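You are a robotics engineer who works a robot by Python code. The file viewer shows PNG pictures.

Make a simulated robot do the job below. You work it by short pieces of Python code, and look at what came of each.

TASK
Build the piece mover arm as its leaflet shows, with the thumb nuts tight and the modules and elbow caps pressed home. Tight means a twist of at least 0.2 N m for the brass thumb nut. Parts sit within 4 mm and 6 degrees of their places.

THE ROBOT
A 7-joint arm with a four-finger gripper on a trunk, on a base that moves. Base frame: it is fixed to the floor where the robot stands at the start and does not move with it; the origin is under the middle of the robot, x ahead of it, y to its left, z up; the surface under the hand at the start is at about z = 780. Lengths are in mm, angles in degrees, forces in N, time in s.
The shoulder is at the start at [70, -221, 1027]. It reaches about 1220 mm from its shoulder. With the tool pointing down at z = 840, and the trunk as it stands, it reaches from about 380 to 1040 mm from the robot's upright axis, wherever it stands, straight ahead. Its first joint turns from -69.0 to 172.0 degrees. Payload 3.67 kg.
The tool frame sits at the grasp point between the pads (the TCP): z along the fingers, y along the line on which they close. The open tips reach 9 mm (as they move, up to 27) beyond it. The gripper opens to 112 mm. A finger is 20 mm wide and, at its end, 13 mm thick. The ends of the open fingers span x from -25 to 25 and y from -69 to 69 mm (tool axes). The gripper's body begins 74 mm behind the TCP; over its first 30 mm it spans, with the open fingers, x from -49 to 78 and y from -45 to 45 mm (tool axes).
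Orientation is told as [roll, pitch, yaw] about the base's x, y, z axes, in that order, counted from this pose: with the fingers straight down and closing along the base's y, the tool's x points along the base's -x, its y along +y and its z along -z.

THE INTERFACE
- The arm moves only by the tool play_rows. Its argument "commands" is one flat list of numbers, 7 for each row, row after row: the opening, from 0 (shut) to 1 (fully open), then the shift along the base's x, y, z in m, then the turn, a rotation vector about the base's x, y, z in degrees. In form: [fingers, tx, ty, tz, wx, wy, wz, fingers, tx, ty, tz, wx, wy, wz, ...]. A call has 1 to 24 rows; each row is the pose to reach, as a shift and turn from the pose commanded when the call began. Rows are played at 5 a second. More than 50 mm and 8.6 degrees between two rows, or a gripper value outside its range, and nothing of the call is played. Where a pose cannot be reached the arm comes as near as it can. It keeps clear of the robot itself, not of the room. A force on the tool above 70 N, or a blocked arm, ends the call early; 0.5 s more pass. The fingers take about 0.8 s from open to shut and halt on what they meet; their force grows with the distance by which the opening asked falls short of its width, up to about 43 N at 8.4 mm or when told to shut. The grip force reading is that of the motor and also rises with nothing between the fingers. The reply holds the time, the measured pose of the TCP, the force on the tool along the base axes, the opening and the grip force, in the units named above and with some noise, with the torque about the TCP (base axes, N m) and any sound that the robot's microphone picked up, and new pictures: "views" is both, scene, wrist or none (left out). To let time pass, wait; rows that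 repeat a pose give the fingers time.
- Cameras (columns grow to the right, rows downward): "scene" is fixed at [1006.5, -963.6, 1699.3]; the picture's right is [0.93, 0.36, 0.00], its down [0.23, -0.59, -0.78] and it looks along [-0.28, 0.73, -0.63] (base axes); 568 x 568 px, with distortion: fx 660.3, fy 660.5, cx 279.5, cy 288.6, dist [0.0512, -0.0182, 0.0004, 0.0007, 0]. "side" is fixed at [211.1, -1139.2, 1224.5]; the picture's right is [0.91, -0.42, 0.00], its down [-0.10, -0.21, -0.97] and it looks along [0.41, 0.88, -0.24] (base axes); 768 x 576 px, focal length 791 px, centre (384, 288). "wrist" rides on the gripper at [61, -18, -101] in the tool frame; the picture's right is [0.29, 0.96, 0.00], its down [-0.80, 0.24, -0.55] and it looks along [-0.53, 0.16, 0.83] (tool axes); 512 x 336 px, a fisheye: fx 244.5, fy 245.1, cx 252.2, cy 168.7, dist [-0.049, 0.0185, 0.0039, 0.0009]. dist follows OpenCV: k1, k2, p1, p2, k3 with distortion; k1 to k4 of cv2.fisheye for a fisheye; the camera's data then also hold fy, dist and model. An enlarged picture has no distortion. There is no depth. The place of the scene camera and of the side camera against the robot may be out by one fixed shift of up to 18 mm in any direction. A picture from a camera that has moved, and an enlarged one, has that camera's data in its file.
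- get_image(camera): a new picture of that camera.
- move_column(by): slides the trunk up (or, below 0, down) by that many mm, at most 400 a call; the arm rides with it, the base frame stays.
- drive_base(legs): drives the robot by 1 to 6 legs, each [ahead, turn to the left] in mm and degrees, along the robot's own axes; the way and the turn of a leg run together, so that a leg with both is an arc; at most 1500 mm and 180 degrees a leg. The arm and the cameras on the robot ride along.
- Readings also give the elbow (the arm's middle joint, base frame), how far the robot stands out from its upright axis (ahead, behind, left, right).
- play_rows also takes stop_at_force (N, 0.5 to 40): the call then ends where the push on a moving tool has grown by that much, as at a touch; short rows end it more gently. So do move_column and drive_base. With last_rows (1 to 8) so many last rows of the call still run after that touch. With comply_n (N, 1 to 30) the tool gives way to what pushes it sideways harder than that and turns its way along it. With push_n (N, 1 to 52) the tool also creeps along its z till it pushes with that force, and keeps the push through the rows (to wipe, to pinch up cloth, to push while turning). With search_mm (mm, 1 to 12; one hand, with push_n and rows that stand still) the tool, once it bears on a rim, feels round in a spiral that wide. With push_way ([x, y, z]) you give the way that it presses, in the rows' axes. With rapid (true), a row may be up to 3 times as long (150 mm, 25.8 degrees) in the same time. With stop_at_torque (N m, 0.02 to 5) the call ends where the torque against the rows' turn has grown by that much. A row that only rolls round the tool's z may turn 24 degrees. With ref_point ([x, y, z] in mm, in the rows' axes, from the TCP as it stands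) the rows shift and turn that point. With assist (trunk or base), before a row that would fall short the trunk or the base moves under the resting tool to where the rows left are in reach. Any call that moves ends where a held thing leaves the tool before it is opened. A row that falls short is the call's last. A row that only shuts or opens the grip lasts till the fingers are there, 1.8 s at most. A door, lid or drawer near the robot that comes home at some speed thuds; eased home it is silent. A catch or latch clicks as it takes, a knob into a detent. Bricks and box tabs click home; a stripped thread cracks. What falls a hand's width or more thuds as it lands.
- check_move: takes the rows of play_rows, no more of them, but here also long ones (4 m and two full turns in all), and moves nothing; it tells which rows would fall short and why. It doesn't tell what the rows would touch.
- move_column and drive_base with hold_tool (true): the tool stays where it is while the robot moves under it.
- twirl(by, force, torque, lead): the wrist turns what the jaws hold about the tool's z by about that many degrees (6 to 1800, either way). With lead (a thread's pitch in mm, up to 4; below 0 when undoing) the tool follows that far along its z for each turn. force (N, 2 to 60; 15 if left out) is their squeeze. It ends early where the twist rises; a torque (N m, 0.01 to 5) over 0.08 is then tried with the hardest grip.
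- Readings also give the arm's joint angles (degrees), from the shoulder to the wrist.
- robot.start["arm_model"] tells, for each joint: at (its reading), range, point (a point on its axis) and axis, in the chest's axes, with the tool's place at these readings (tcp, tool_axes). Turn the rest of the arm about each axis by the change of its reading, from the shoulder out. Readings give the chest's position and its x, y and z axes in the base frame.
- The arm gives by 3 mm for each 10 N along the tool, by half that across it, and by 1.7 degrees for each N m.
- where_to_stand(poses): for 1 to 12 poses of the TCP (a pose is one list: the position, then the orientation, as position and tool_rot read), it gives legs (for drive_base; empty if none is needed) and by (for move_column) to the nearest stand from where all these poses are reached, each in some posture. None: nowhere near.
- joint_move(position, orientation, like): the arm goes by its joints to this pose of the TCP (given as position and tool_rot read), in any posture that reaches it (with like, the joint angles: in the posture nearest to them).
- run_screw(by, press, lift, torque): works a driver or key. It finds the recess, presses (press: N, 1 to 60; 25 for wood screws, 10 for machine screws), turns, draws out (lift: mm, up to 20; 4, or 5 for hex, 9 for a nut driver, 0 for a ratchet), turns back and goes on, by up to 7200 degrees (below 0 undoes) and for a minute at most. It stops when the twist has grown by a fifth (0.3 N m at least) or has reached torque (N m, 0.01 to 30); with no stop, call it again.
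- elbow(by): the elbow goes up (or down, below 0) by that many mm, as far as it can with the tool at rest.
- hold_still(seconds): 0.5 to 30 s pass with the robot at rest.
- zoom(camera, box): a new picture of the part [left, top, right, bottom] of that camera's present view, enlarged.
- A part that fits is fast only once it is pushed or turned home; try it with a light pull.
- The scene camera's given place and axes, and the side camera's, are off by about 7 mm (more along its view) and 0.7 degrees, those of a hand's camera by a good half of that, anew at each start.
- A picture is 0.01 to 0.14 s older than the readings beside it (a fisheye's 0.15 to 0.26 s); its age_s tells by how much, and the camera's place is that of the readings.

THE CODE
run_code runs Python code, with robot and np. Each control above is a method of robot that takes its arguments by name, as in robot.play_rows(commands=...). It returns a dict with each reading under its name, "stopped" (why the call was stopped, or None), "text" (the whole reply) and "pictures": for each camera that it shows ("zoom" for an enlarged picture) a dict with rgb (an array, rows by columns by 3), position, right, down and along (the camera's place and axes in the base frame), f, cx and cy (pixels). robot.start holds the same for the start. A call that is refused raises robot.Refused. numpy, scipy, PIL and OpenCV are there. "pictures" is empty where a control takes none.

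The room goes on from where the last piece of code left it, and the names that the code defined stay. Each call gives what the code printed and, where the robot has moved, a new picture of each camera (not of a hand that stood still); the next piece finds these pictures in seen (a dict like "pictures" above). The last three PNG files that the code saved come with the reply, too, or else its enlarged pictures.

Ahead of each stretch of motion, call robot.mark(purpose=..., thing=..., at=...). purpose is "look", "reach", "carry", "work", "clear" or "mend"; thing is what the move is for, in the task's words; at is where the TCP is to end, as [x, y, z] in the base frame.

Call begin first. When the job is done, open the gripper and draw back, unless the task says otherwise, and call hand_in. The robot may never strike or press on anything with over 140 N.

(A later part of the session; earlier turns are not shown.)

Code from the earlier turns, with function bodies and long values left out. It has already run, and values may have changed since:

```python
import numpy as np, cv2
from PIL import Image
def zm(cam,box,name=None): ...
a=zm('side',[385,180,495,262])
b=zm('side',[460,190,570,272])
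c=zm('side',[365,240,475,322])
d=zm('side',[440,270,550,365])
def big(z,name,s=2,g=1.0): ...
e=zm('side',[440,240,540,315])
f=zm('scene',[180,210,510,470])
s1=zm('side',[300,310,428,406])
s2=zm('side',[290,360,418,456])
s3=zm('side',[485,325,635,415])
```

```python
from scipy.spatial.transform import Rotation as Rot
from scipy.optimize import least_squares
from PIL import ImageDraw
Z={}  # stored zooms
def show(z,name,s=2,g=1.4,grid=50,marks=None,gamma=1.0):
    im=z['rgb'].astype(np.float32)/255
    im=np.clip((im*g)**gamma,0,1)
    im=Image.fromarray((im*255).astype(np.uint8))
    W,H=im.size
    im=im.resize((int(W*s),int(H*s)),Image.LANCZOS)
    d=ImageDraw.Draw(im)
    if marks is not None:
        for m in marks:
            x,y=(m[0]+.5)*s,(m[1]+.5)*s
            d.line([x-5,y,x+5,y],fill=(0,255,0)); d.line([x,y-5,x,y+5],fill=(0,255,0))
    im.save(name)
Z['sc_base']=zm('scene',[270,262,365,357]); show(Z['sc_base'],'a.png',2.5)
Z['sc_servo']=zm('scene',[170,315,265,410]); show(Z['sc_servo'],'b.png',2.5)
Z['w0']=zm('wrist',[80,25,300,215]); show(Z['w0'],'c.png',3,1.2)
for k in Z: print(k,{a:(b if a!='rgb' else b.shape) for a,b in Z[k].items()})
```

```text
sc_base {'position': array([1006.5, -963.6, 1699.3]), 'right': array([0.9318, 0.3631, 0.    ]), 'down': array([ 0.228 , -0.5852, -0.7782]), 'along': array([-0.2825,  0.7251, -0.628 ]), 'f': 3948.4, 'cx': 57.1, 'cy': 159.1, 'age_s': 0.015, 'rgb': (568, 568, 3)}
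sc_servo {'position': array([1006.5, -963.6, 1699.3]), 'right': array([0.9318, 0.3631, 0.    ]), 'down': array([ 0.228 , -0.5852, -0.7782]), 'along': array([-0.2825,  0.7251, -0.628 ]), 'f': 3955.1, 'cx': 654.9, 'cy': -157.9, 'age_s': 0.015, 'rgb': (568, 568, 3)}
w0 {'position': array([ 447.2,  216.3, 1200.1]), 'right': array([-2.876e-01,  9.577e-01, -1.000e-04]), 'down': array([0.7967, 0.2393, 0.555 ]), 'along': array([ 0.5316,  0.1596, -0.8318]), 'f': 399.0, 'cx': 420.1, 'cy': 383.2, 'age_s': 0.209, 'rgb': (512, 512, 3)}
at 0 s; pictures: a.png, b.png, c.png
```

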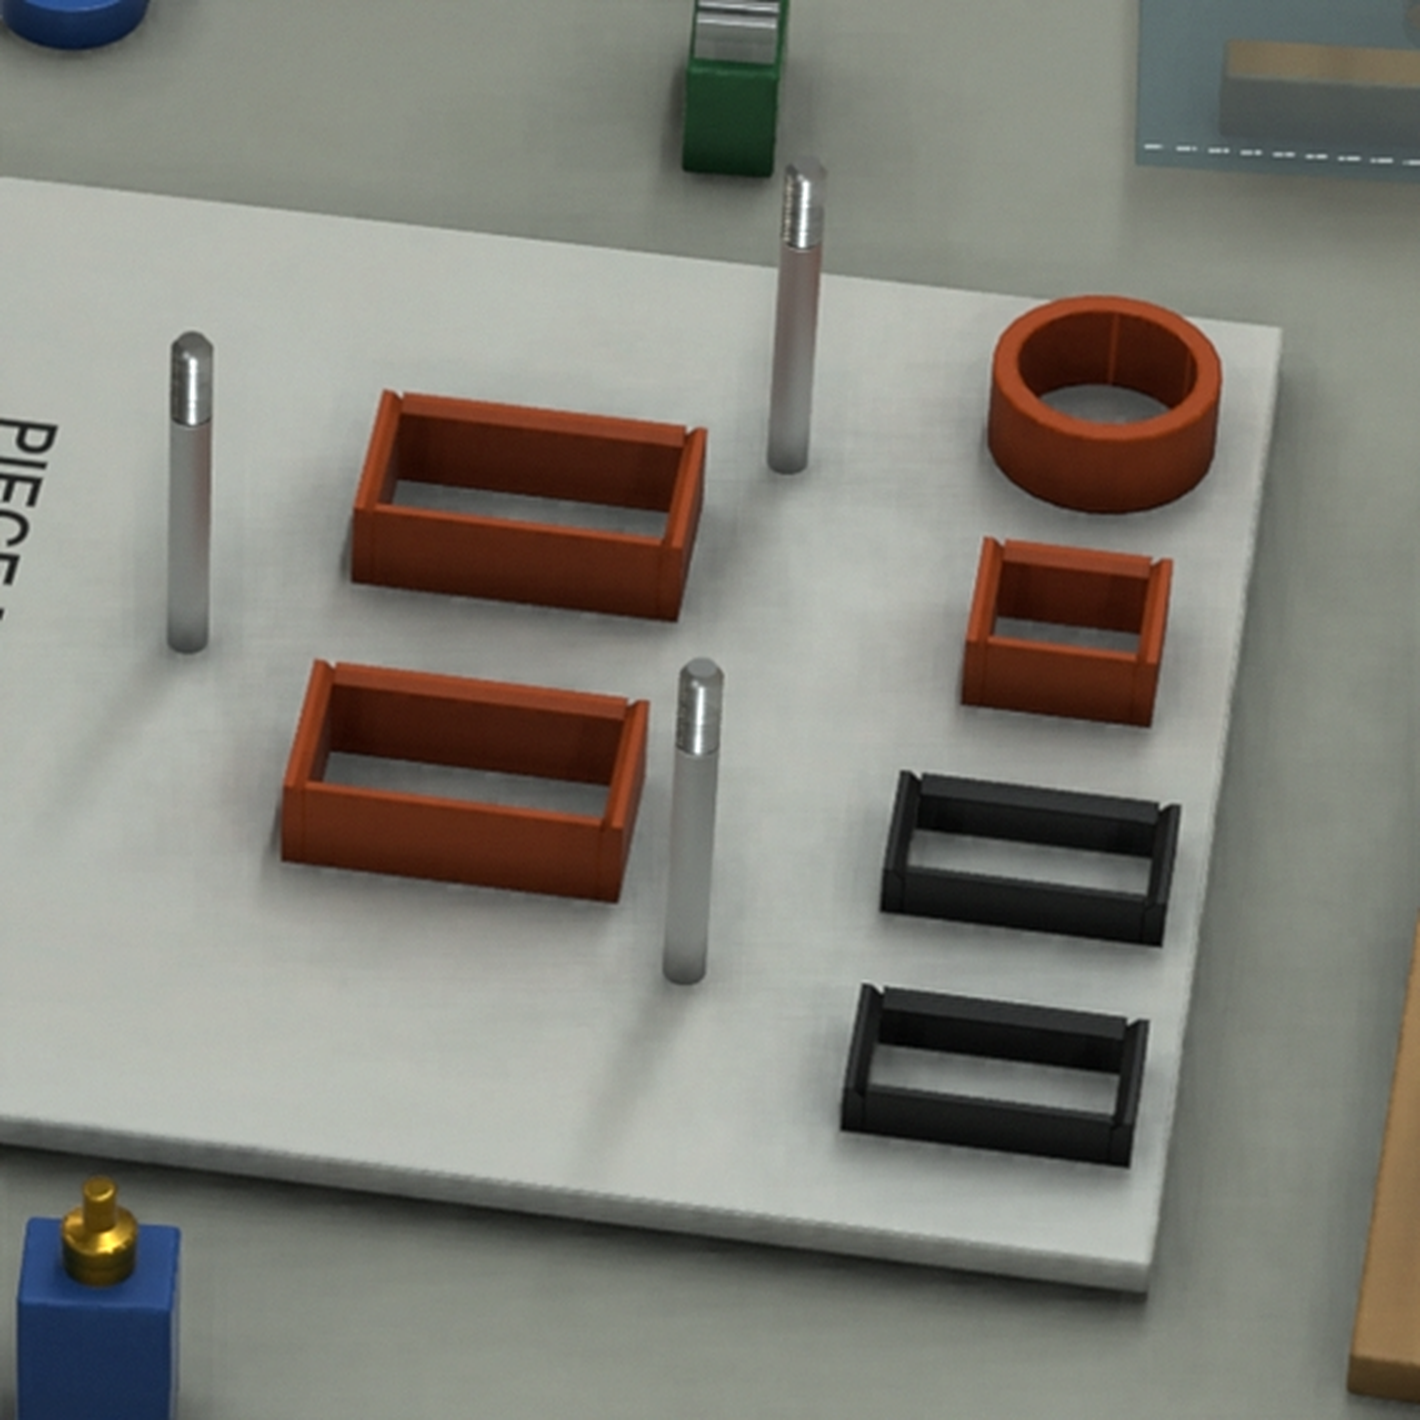

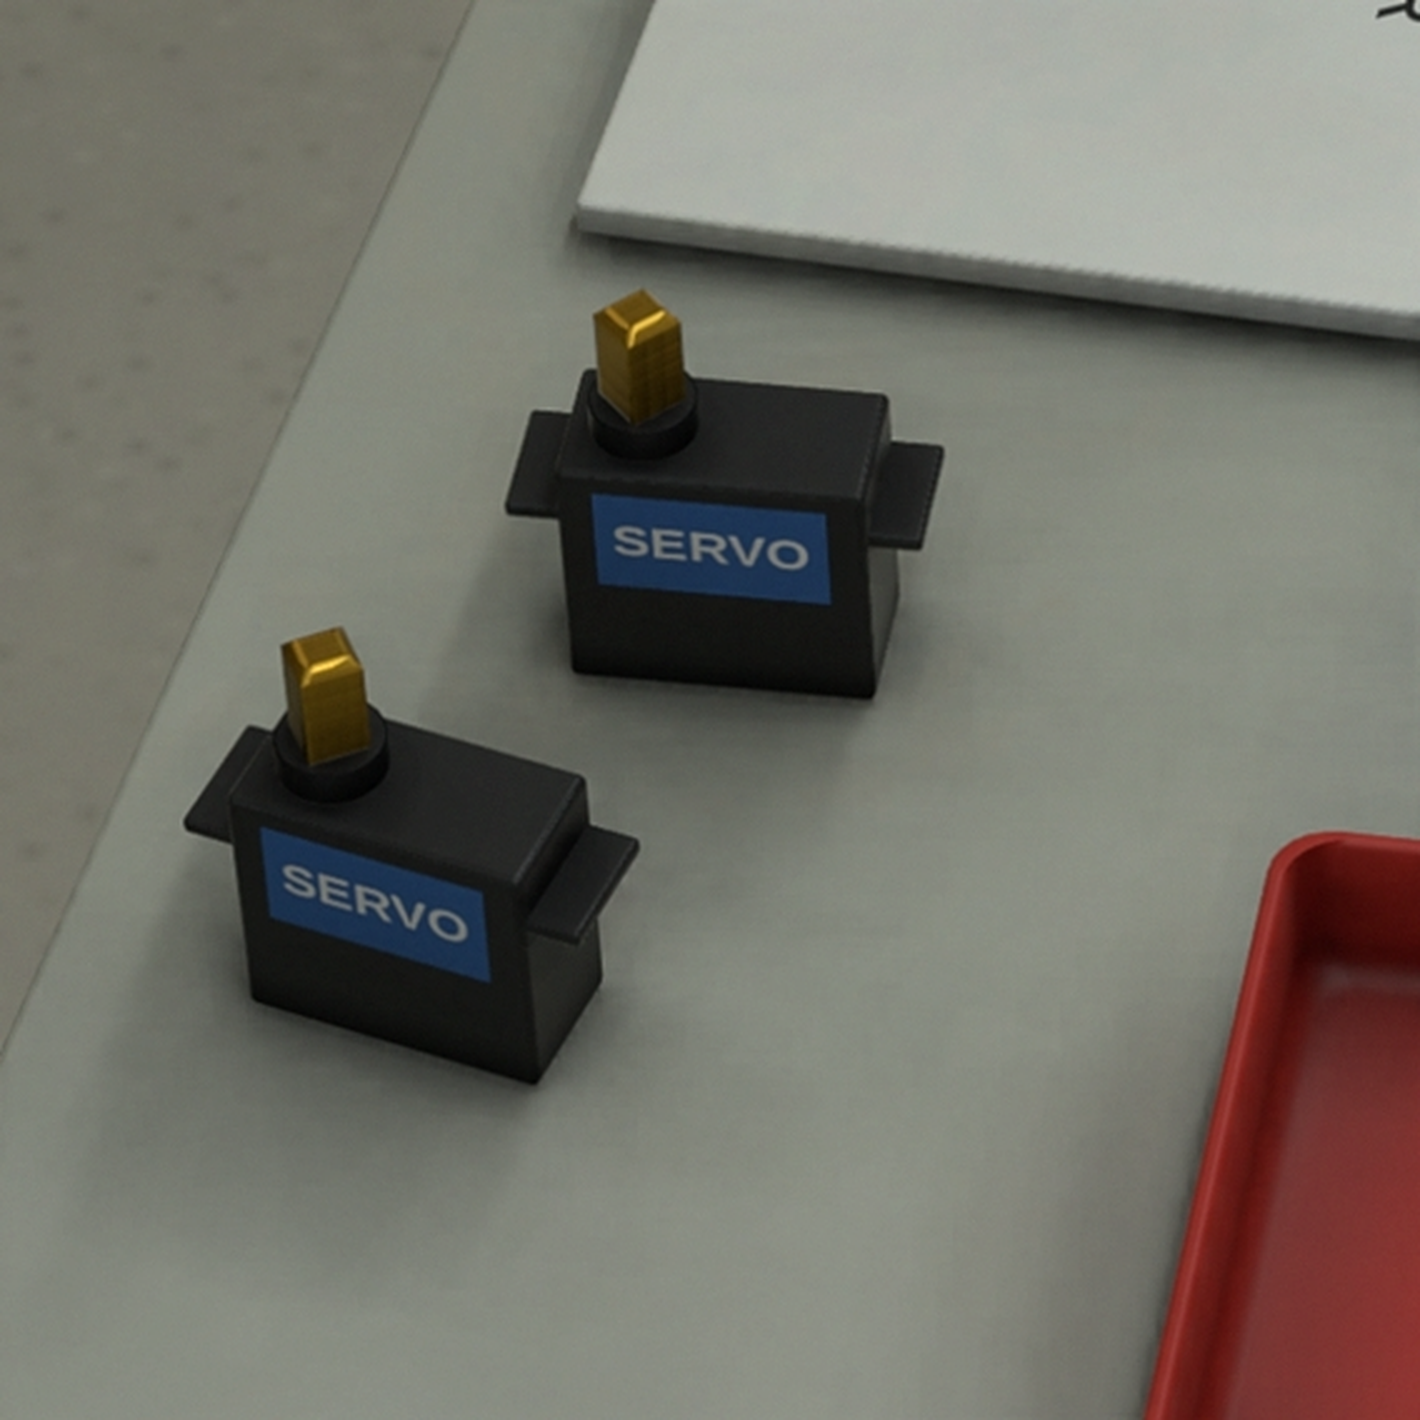

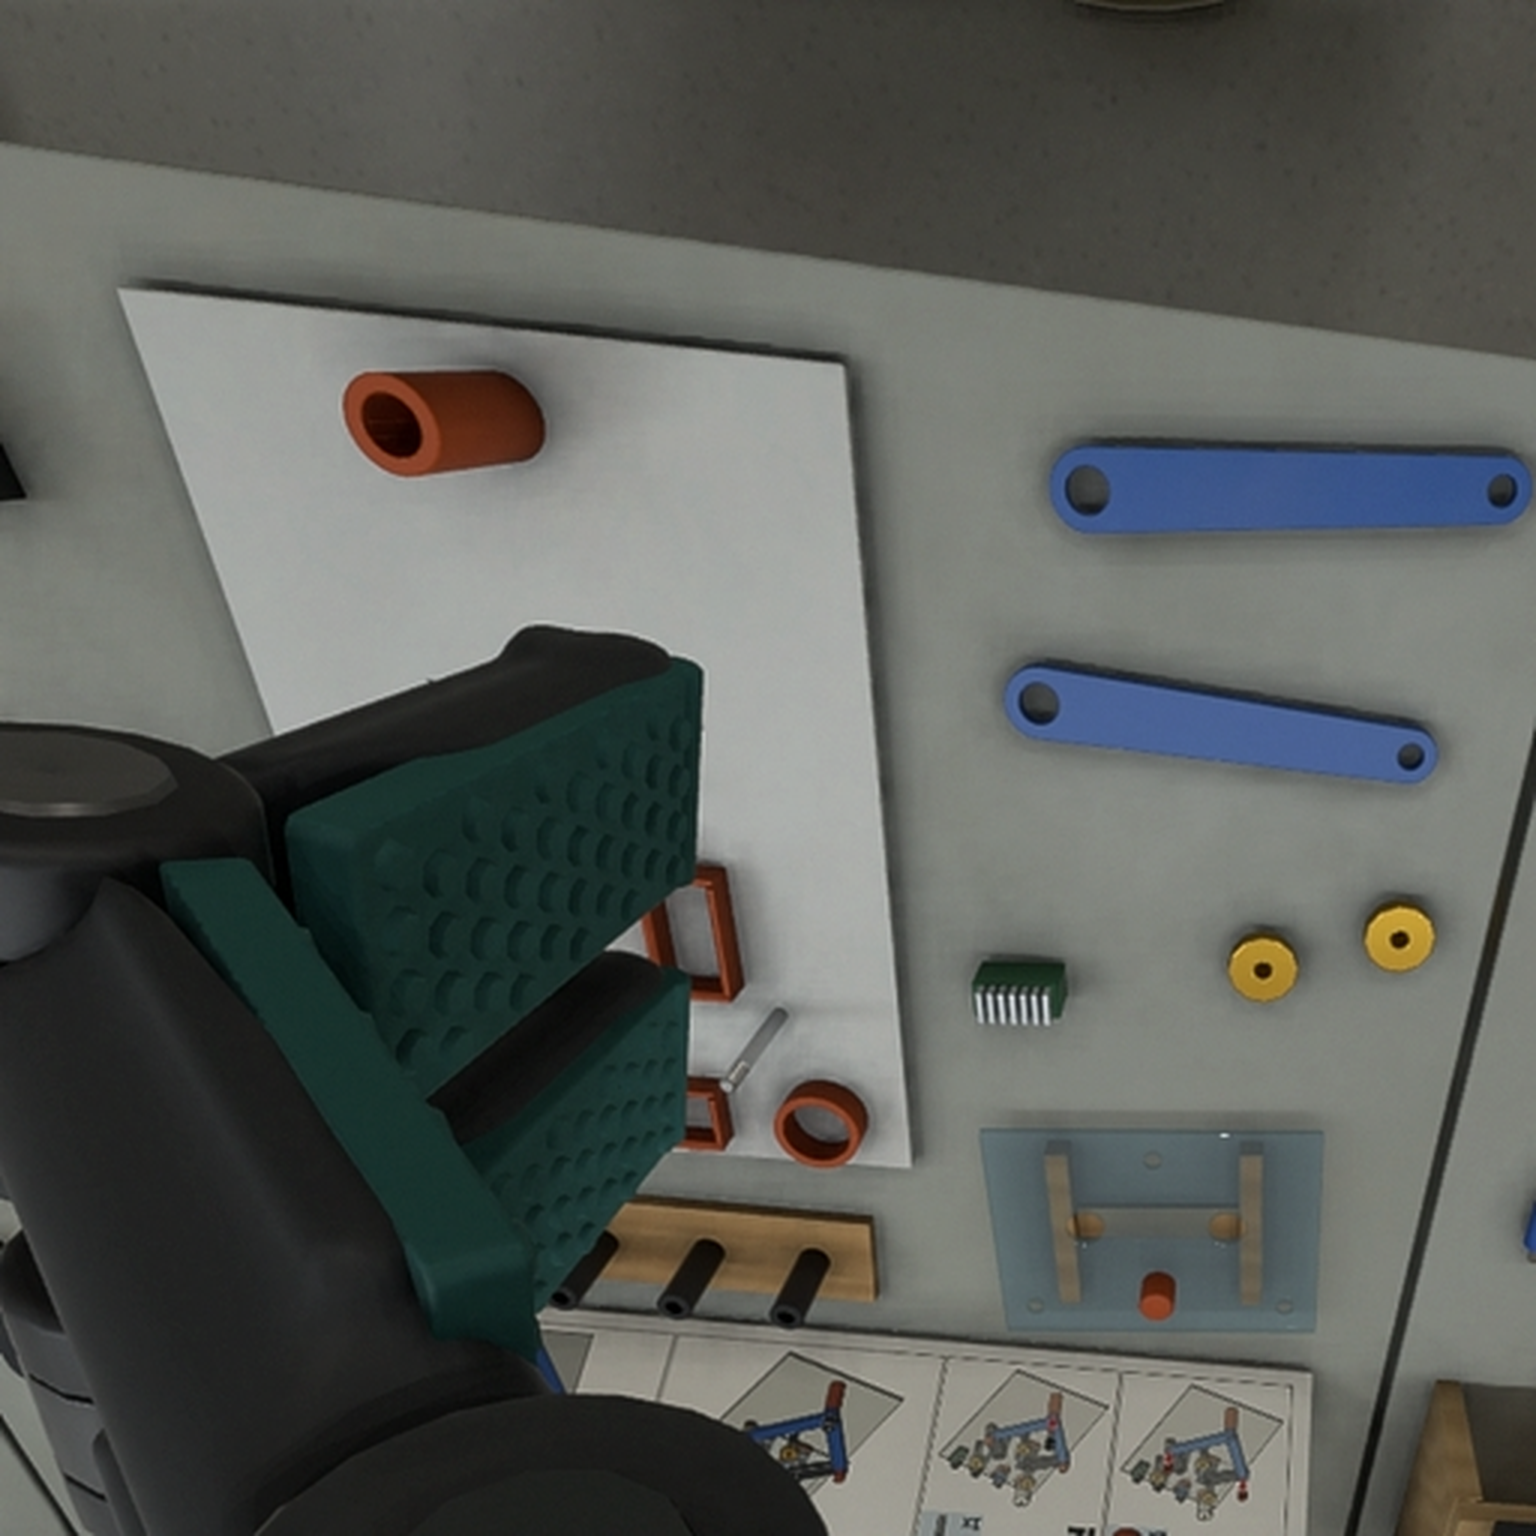

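```python
Z['sc_grip']=zm('scene',[205,35,315,145]); show(Z['sc_grip'],'a.png',2,2.0,gamma=0.8)
Z['sd_grip']=zm('side',[140,90,280,195]); show(Z['sd_grip'],'b.png',1.5,2.5,gamma=0.8)
Z['w1']=zm('wrist',[290,130,450,290]); show(Z['w1'],'c.png',2,1.6)
```

```text
at 0 s; pictures: a.png, b.png, c.png
```

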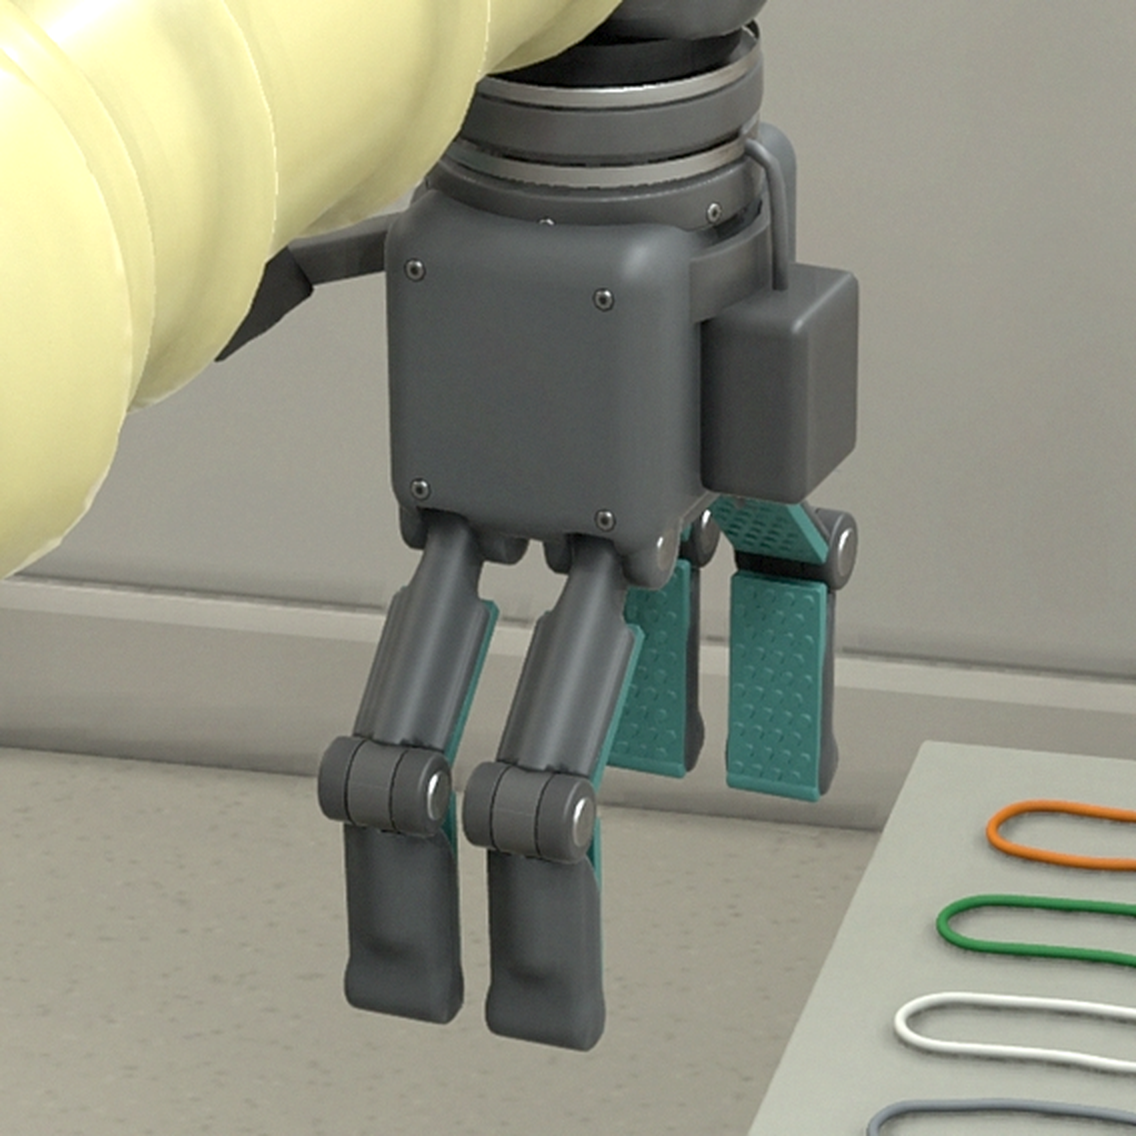

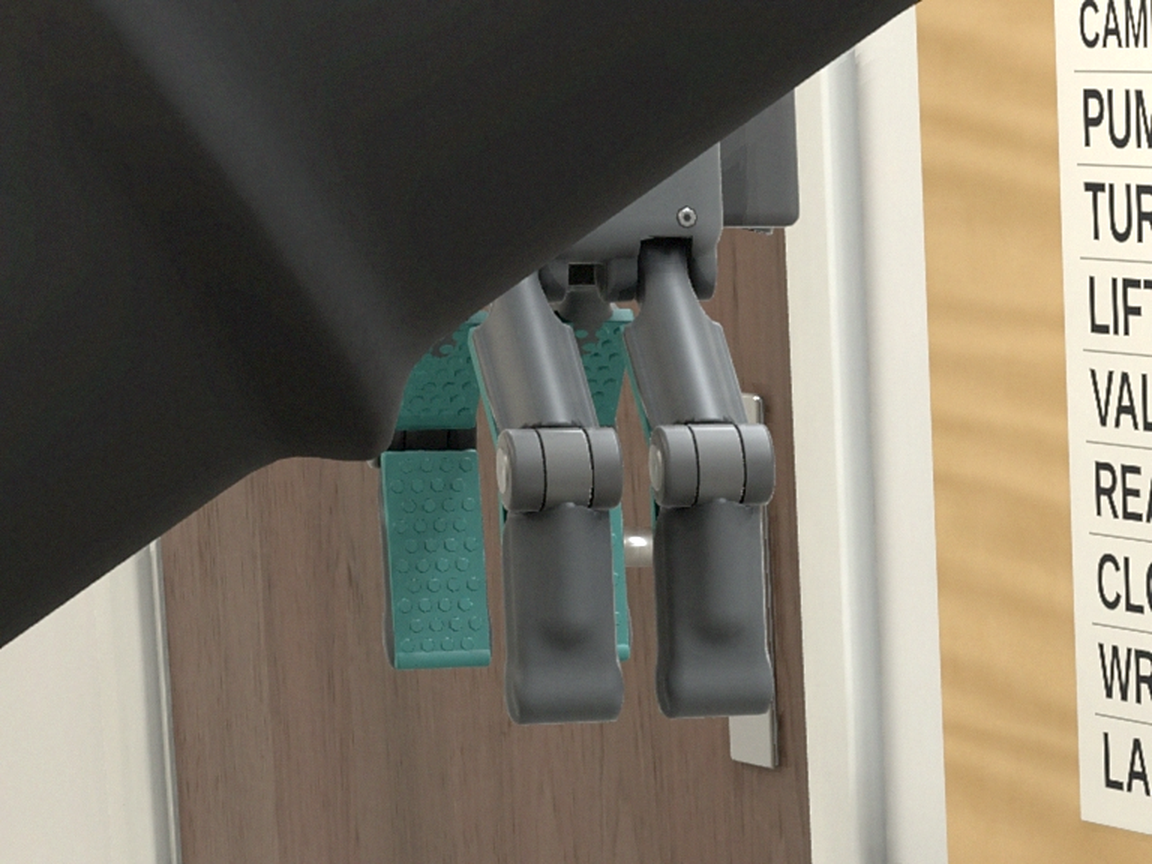

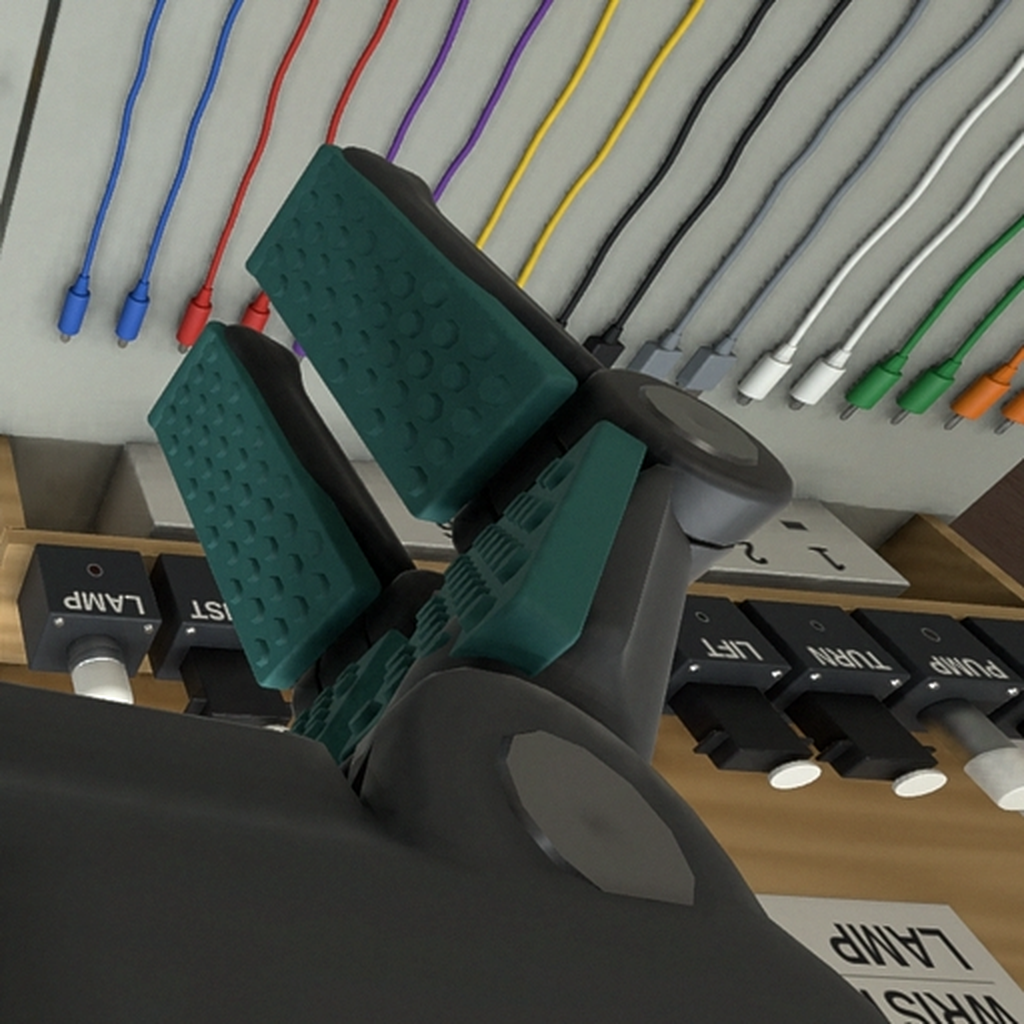

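```python
Z['s1']=s1; Z['s2']=s2; Z['s3']=s3
Z['sc_r']=zm('scene',[325,365,420,460]); show(Z['sc_r'],'a.png',2.5)
Z['sc_rr']=zm('scene',[408,372,503,467]); show(Z['sc_rr'],'b.png',2)
Z['sc_l']=zm('scene',[215,212,330,327]); show(Z['sc_l'],'c.png',2.5)
for i in range(4):
    r=robot.get_image(camera='wrist'); print(r['text'], r['pictures']['wrist']['position'], r['pictures']['wrist']['along'])
```

```text
taken [ 447.2  216.3 1200.1] [ 0.5316  0.1596 -0.8318]
taken [ 447.2  216.3 1200.1] [ 0.5316  0.1596 -0.8318]
taken [ 447.2  216.3 1200.1] [ 0.5316  0.1596 -0.8318]
taken [ 447.2  216.3 1200.1] [ 0.5316  0.1596 -0.8318]
at 0 s; pictures: a.png, b.png, c.png
```

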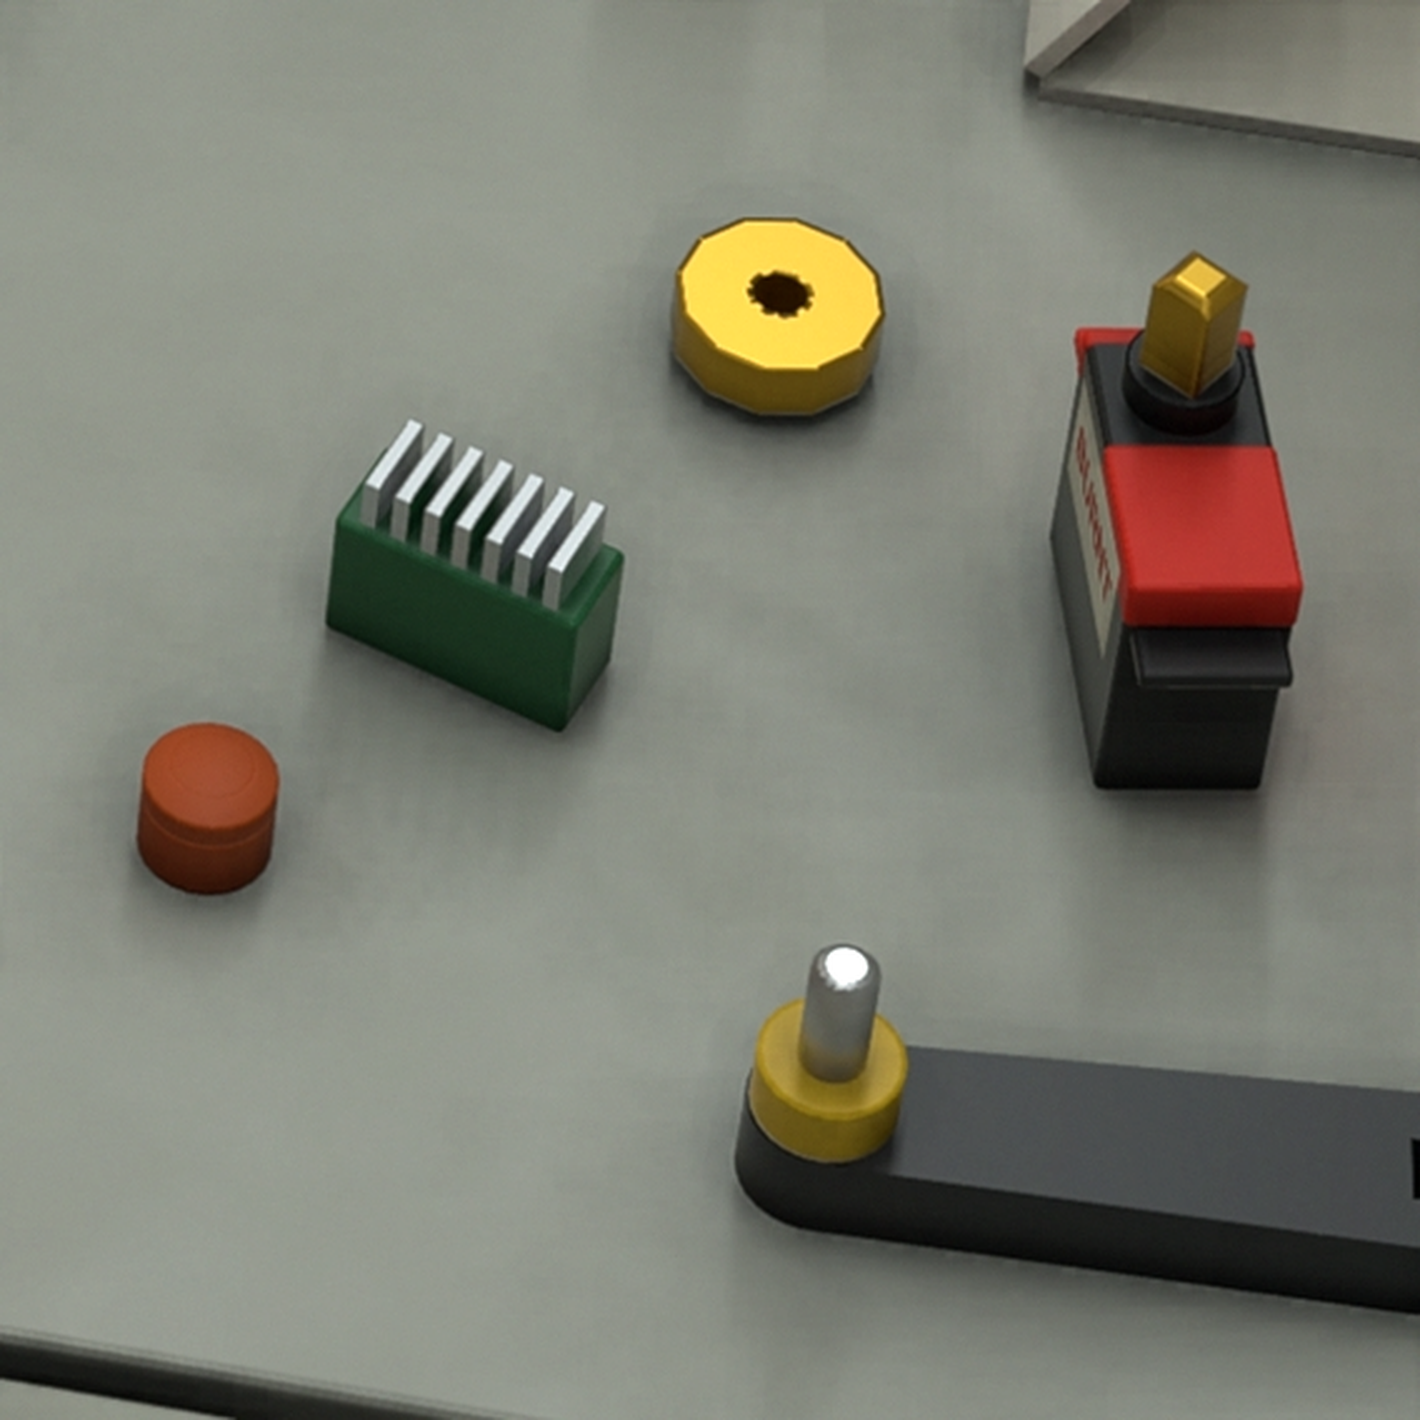

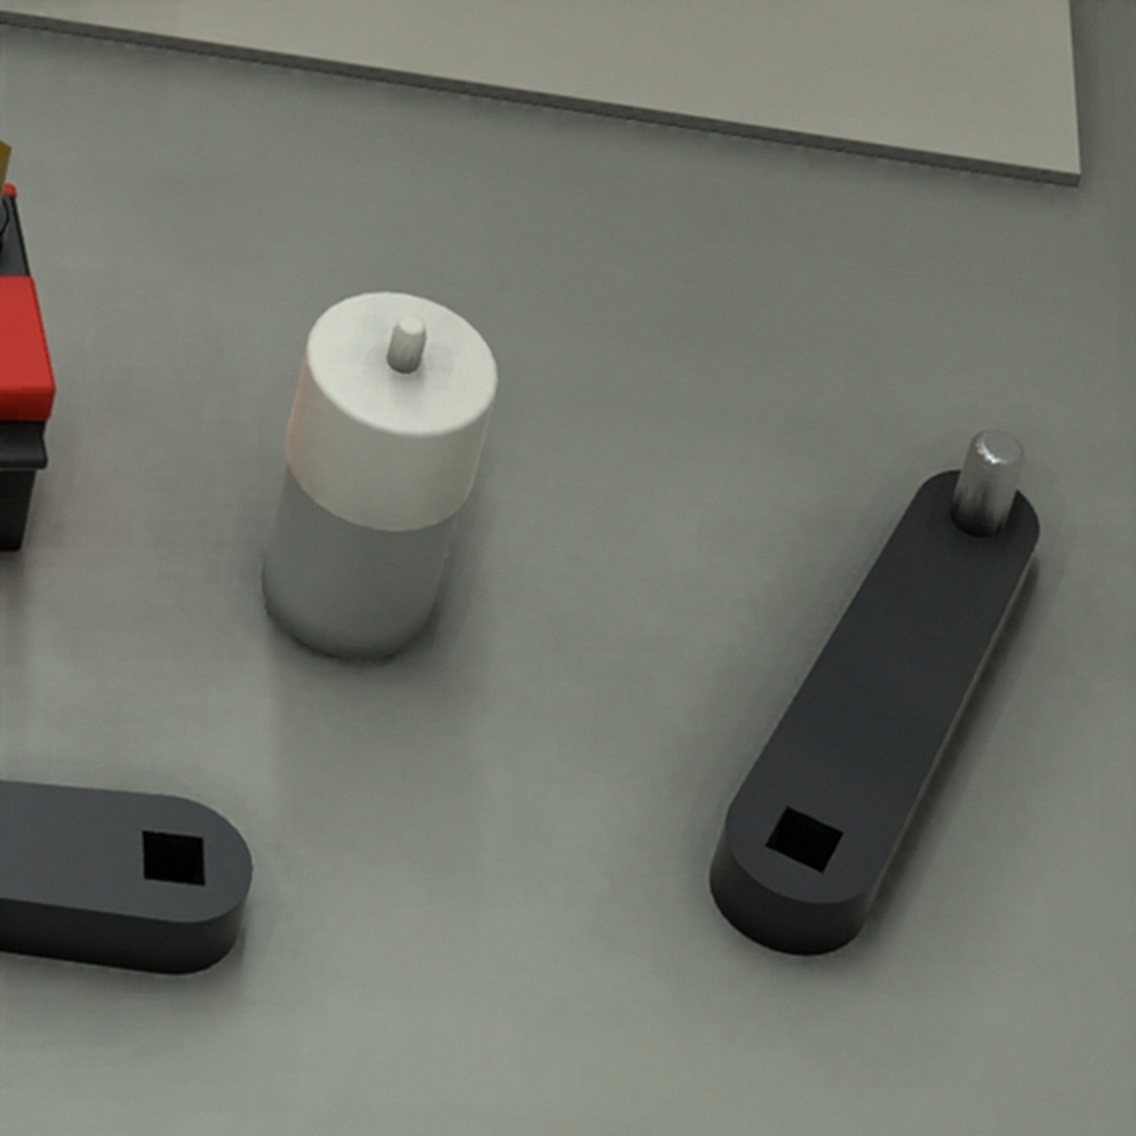

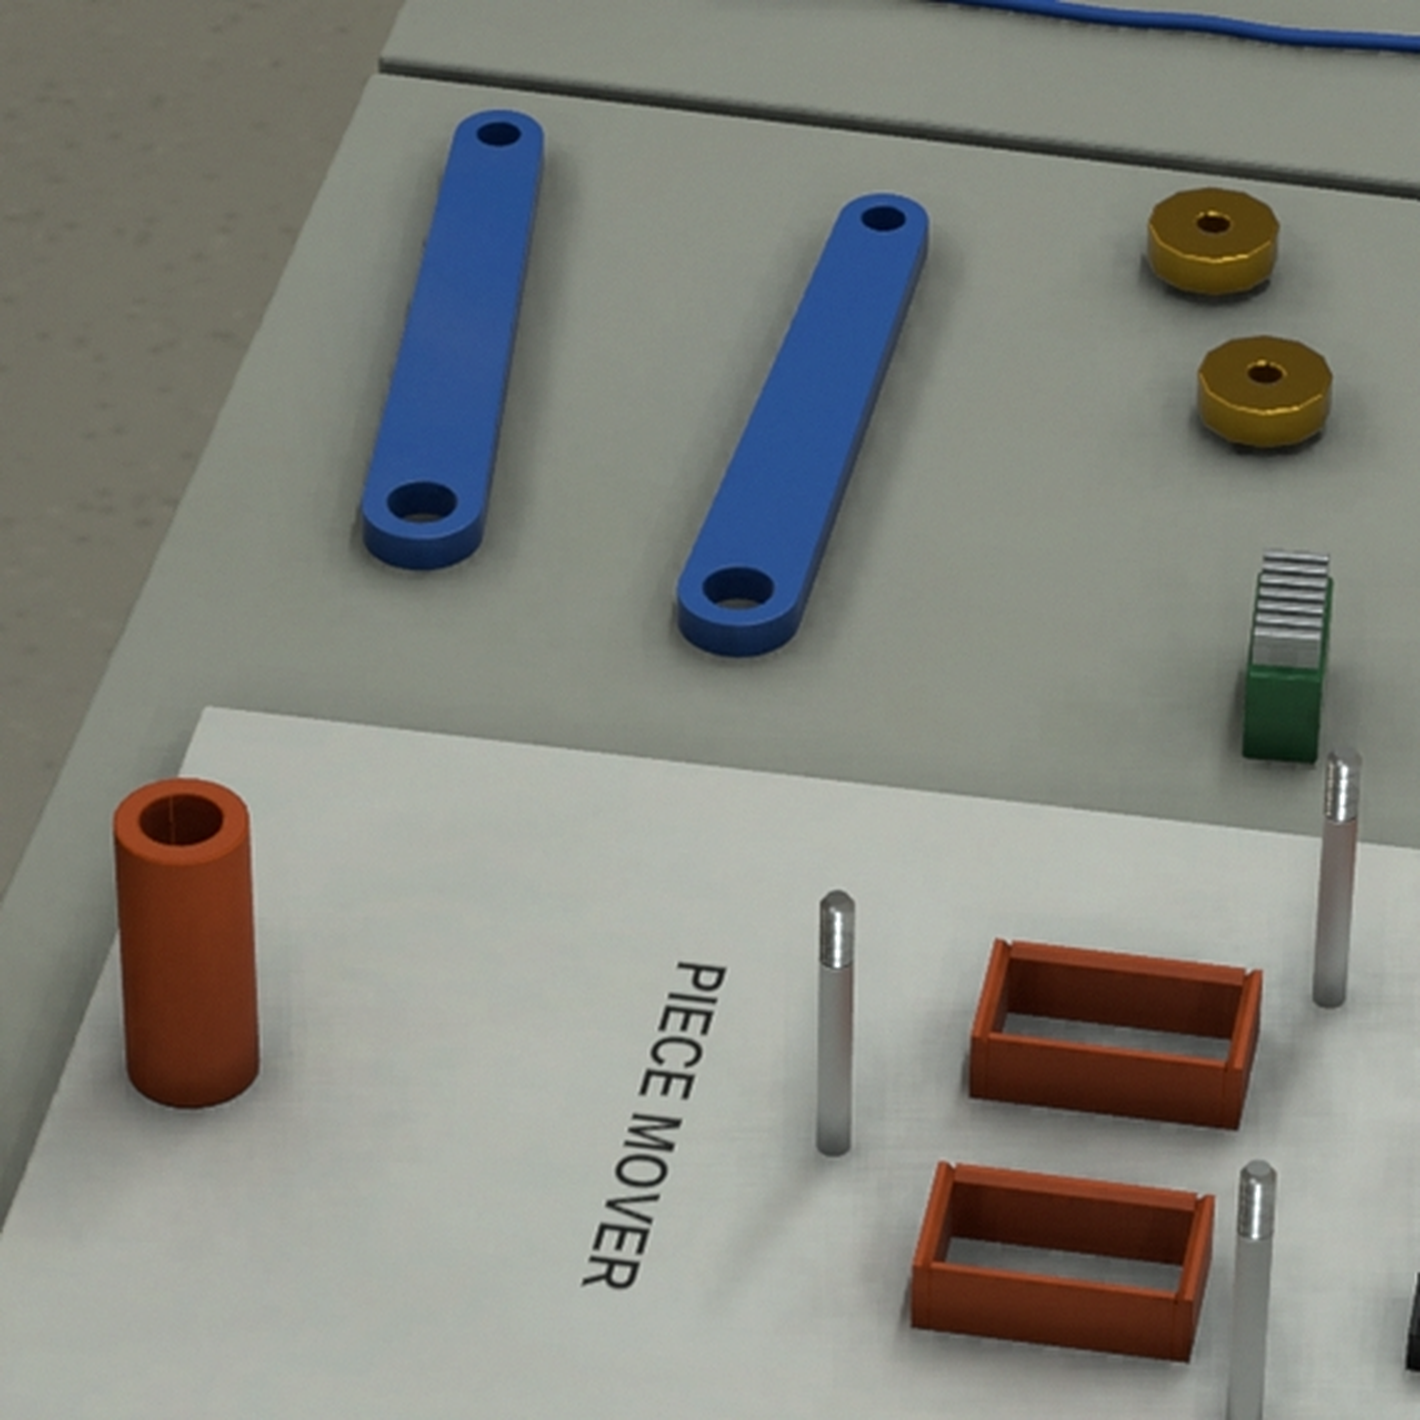

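```python
Z['sd_l']=zm('side',[172,310,300,406]); show(Z['sd_l'],'a.png',2)
Z['sd_deck']=zm('side',[295,285,475,385]); show(Z['sd_deck'],'b.png',2)
Z['sc_deck']=zm('scene',[305,230,432,365]); show(Z['sc_deck'],'c.png',2.5)
```

```text
at 0 s; pictures: a.png, b.png, c.png
```

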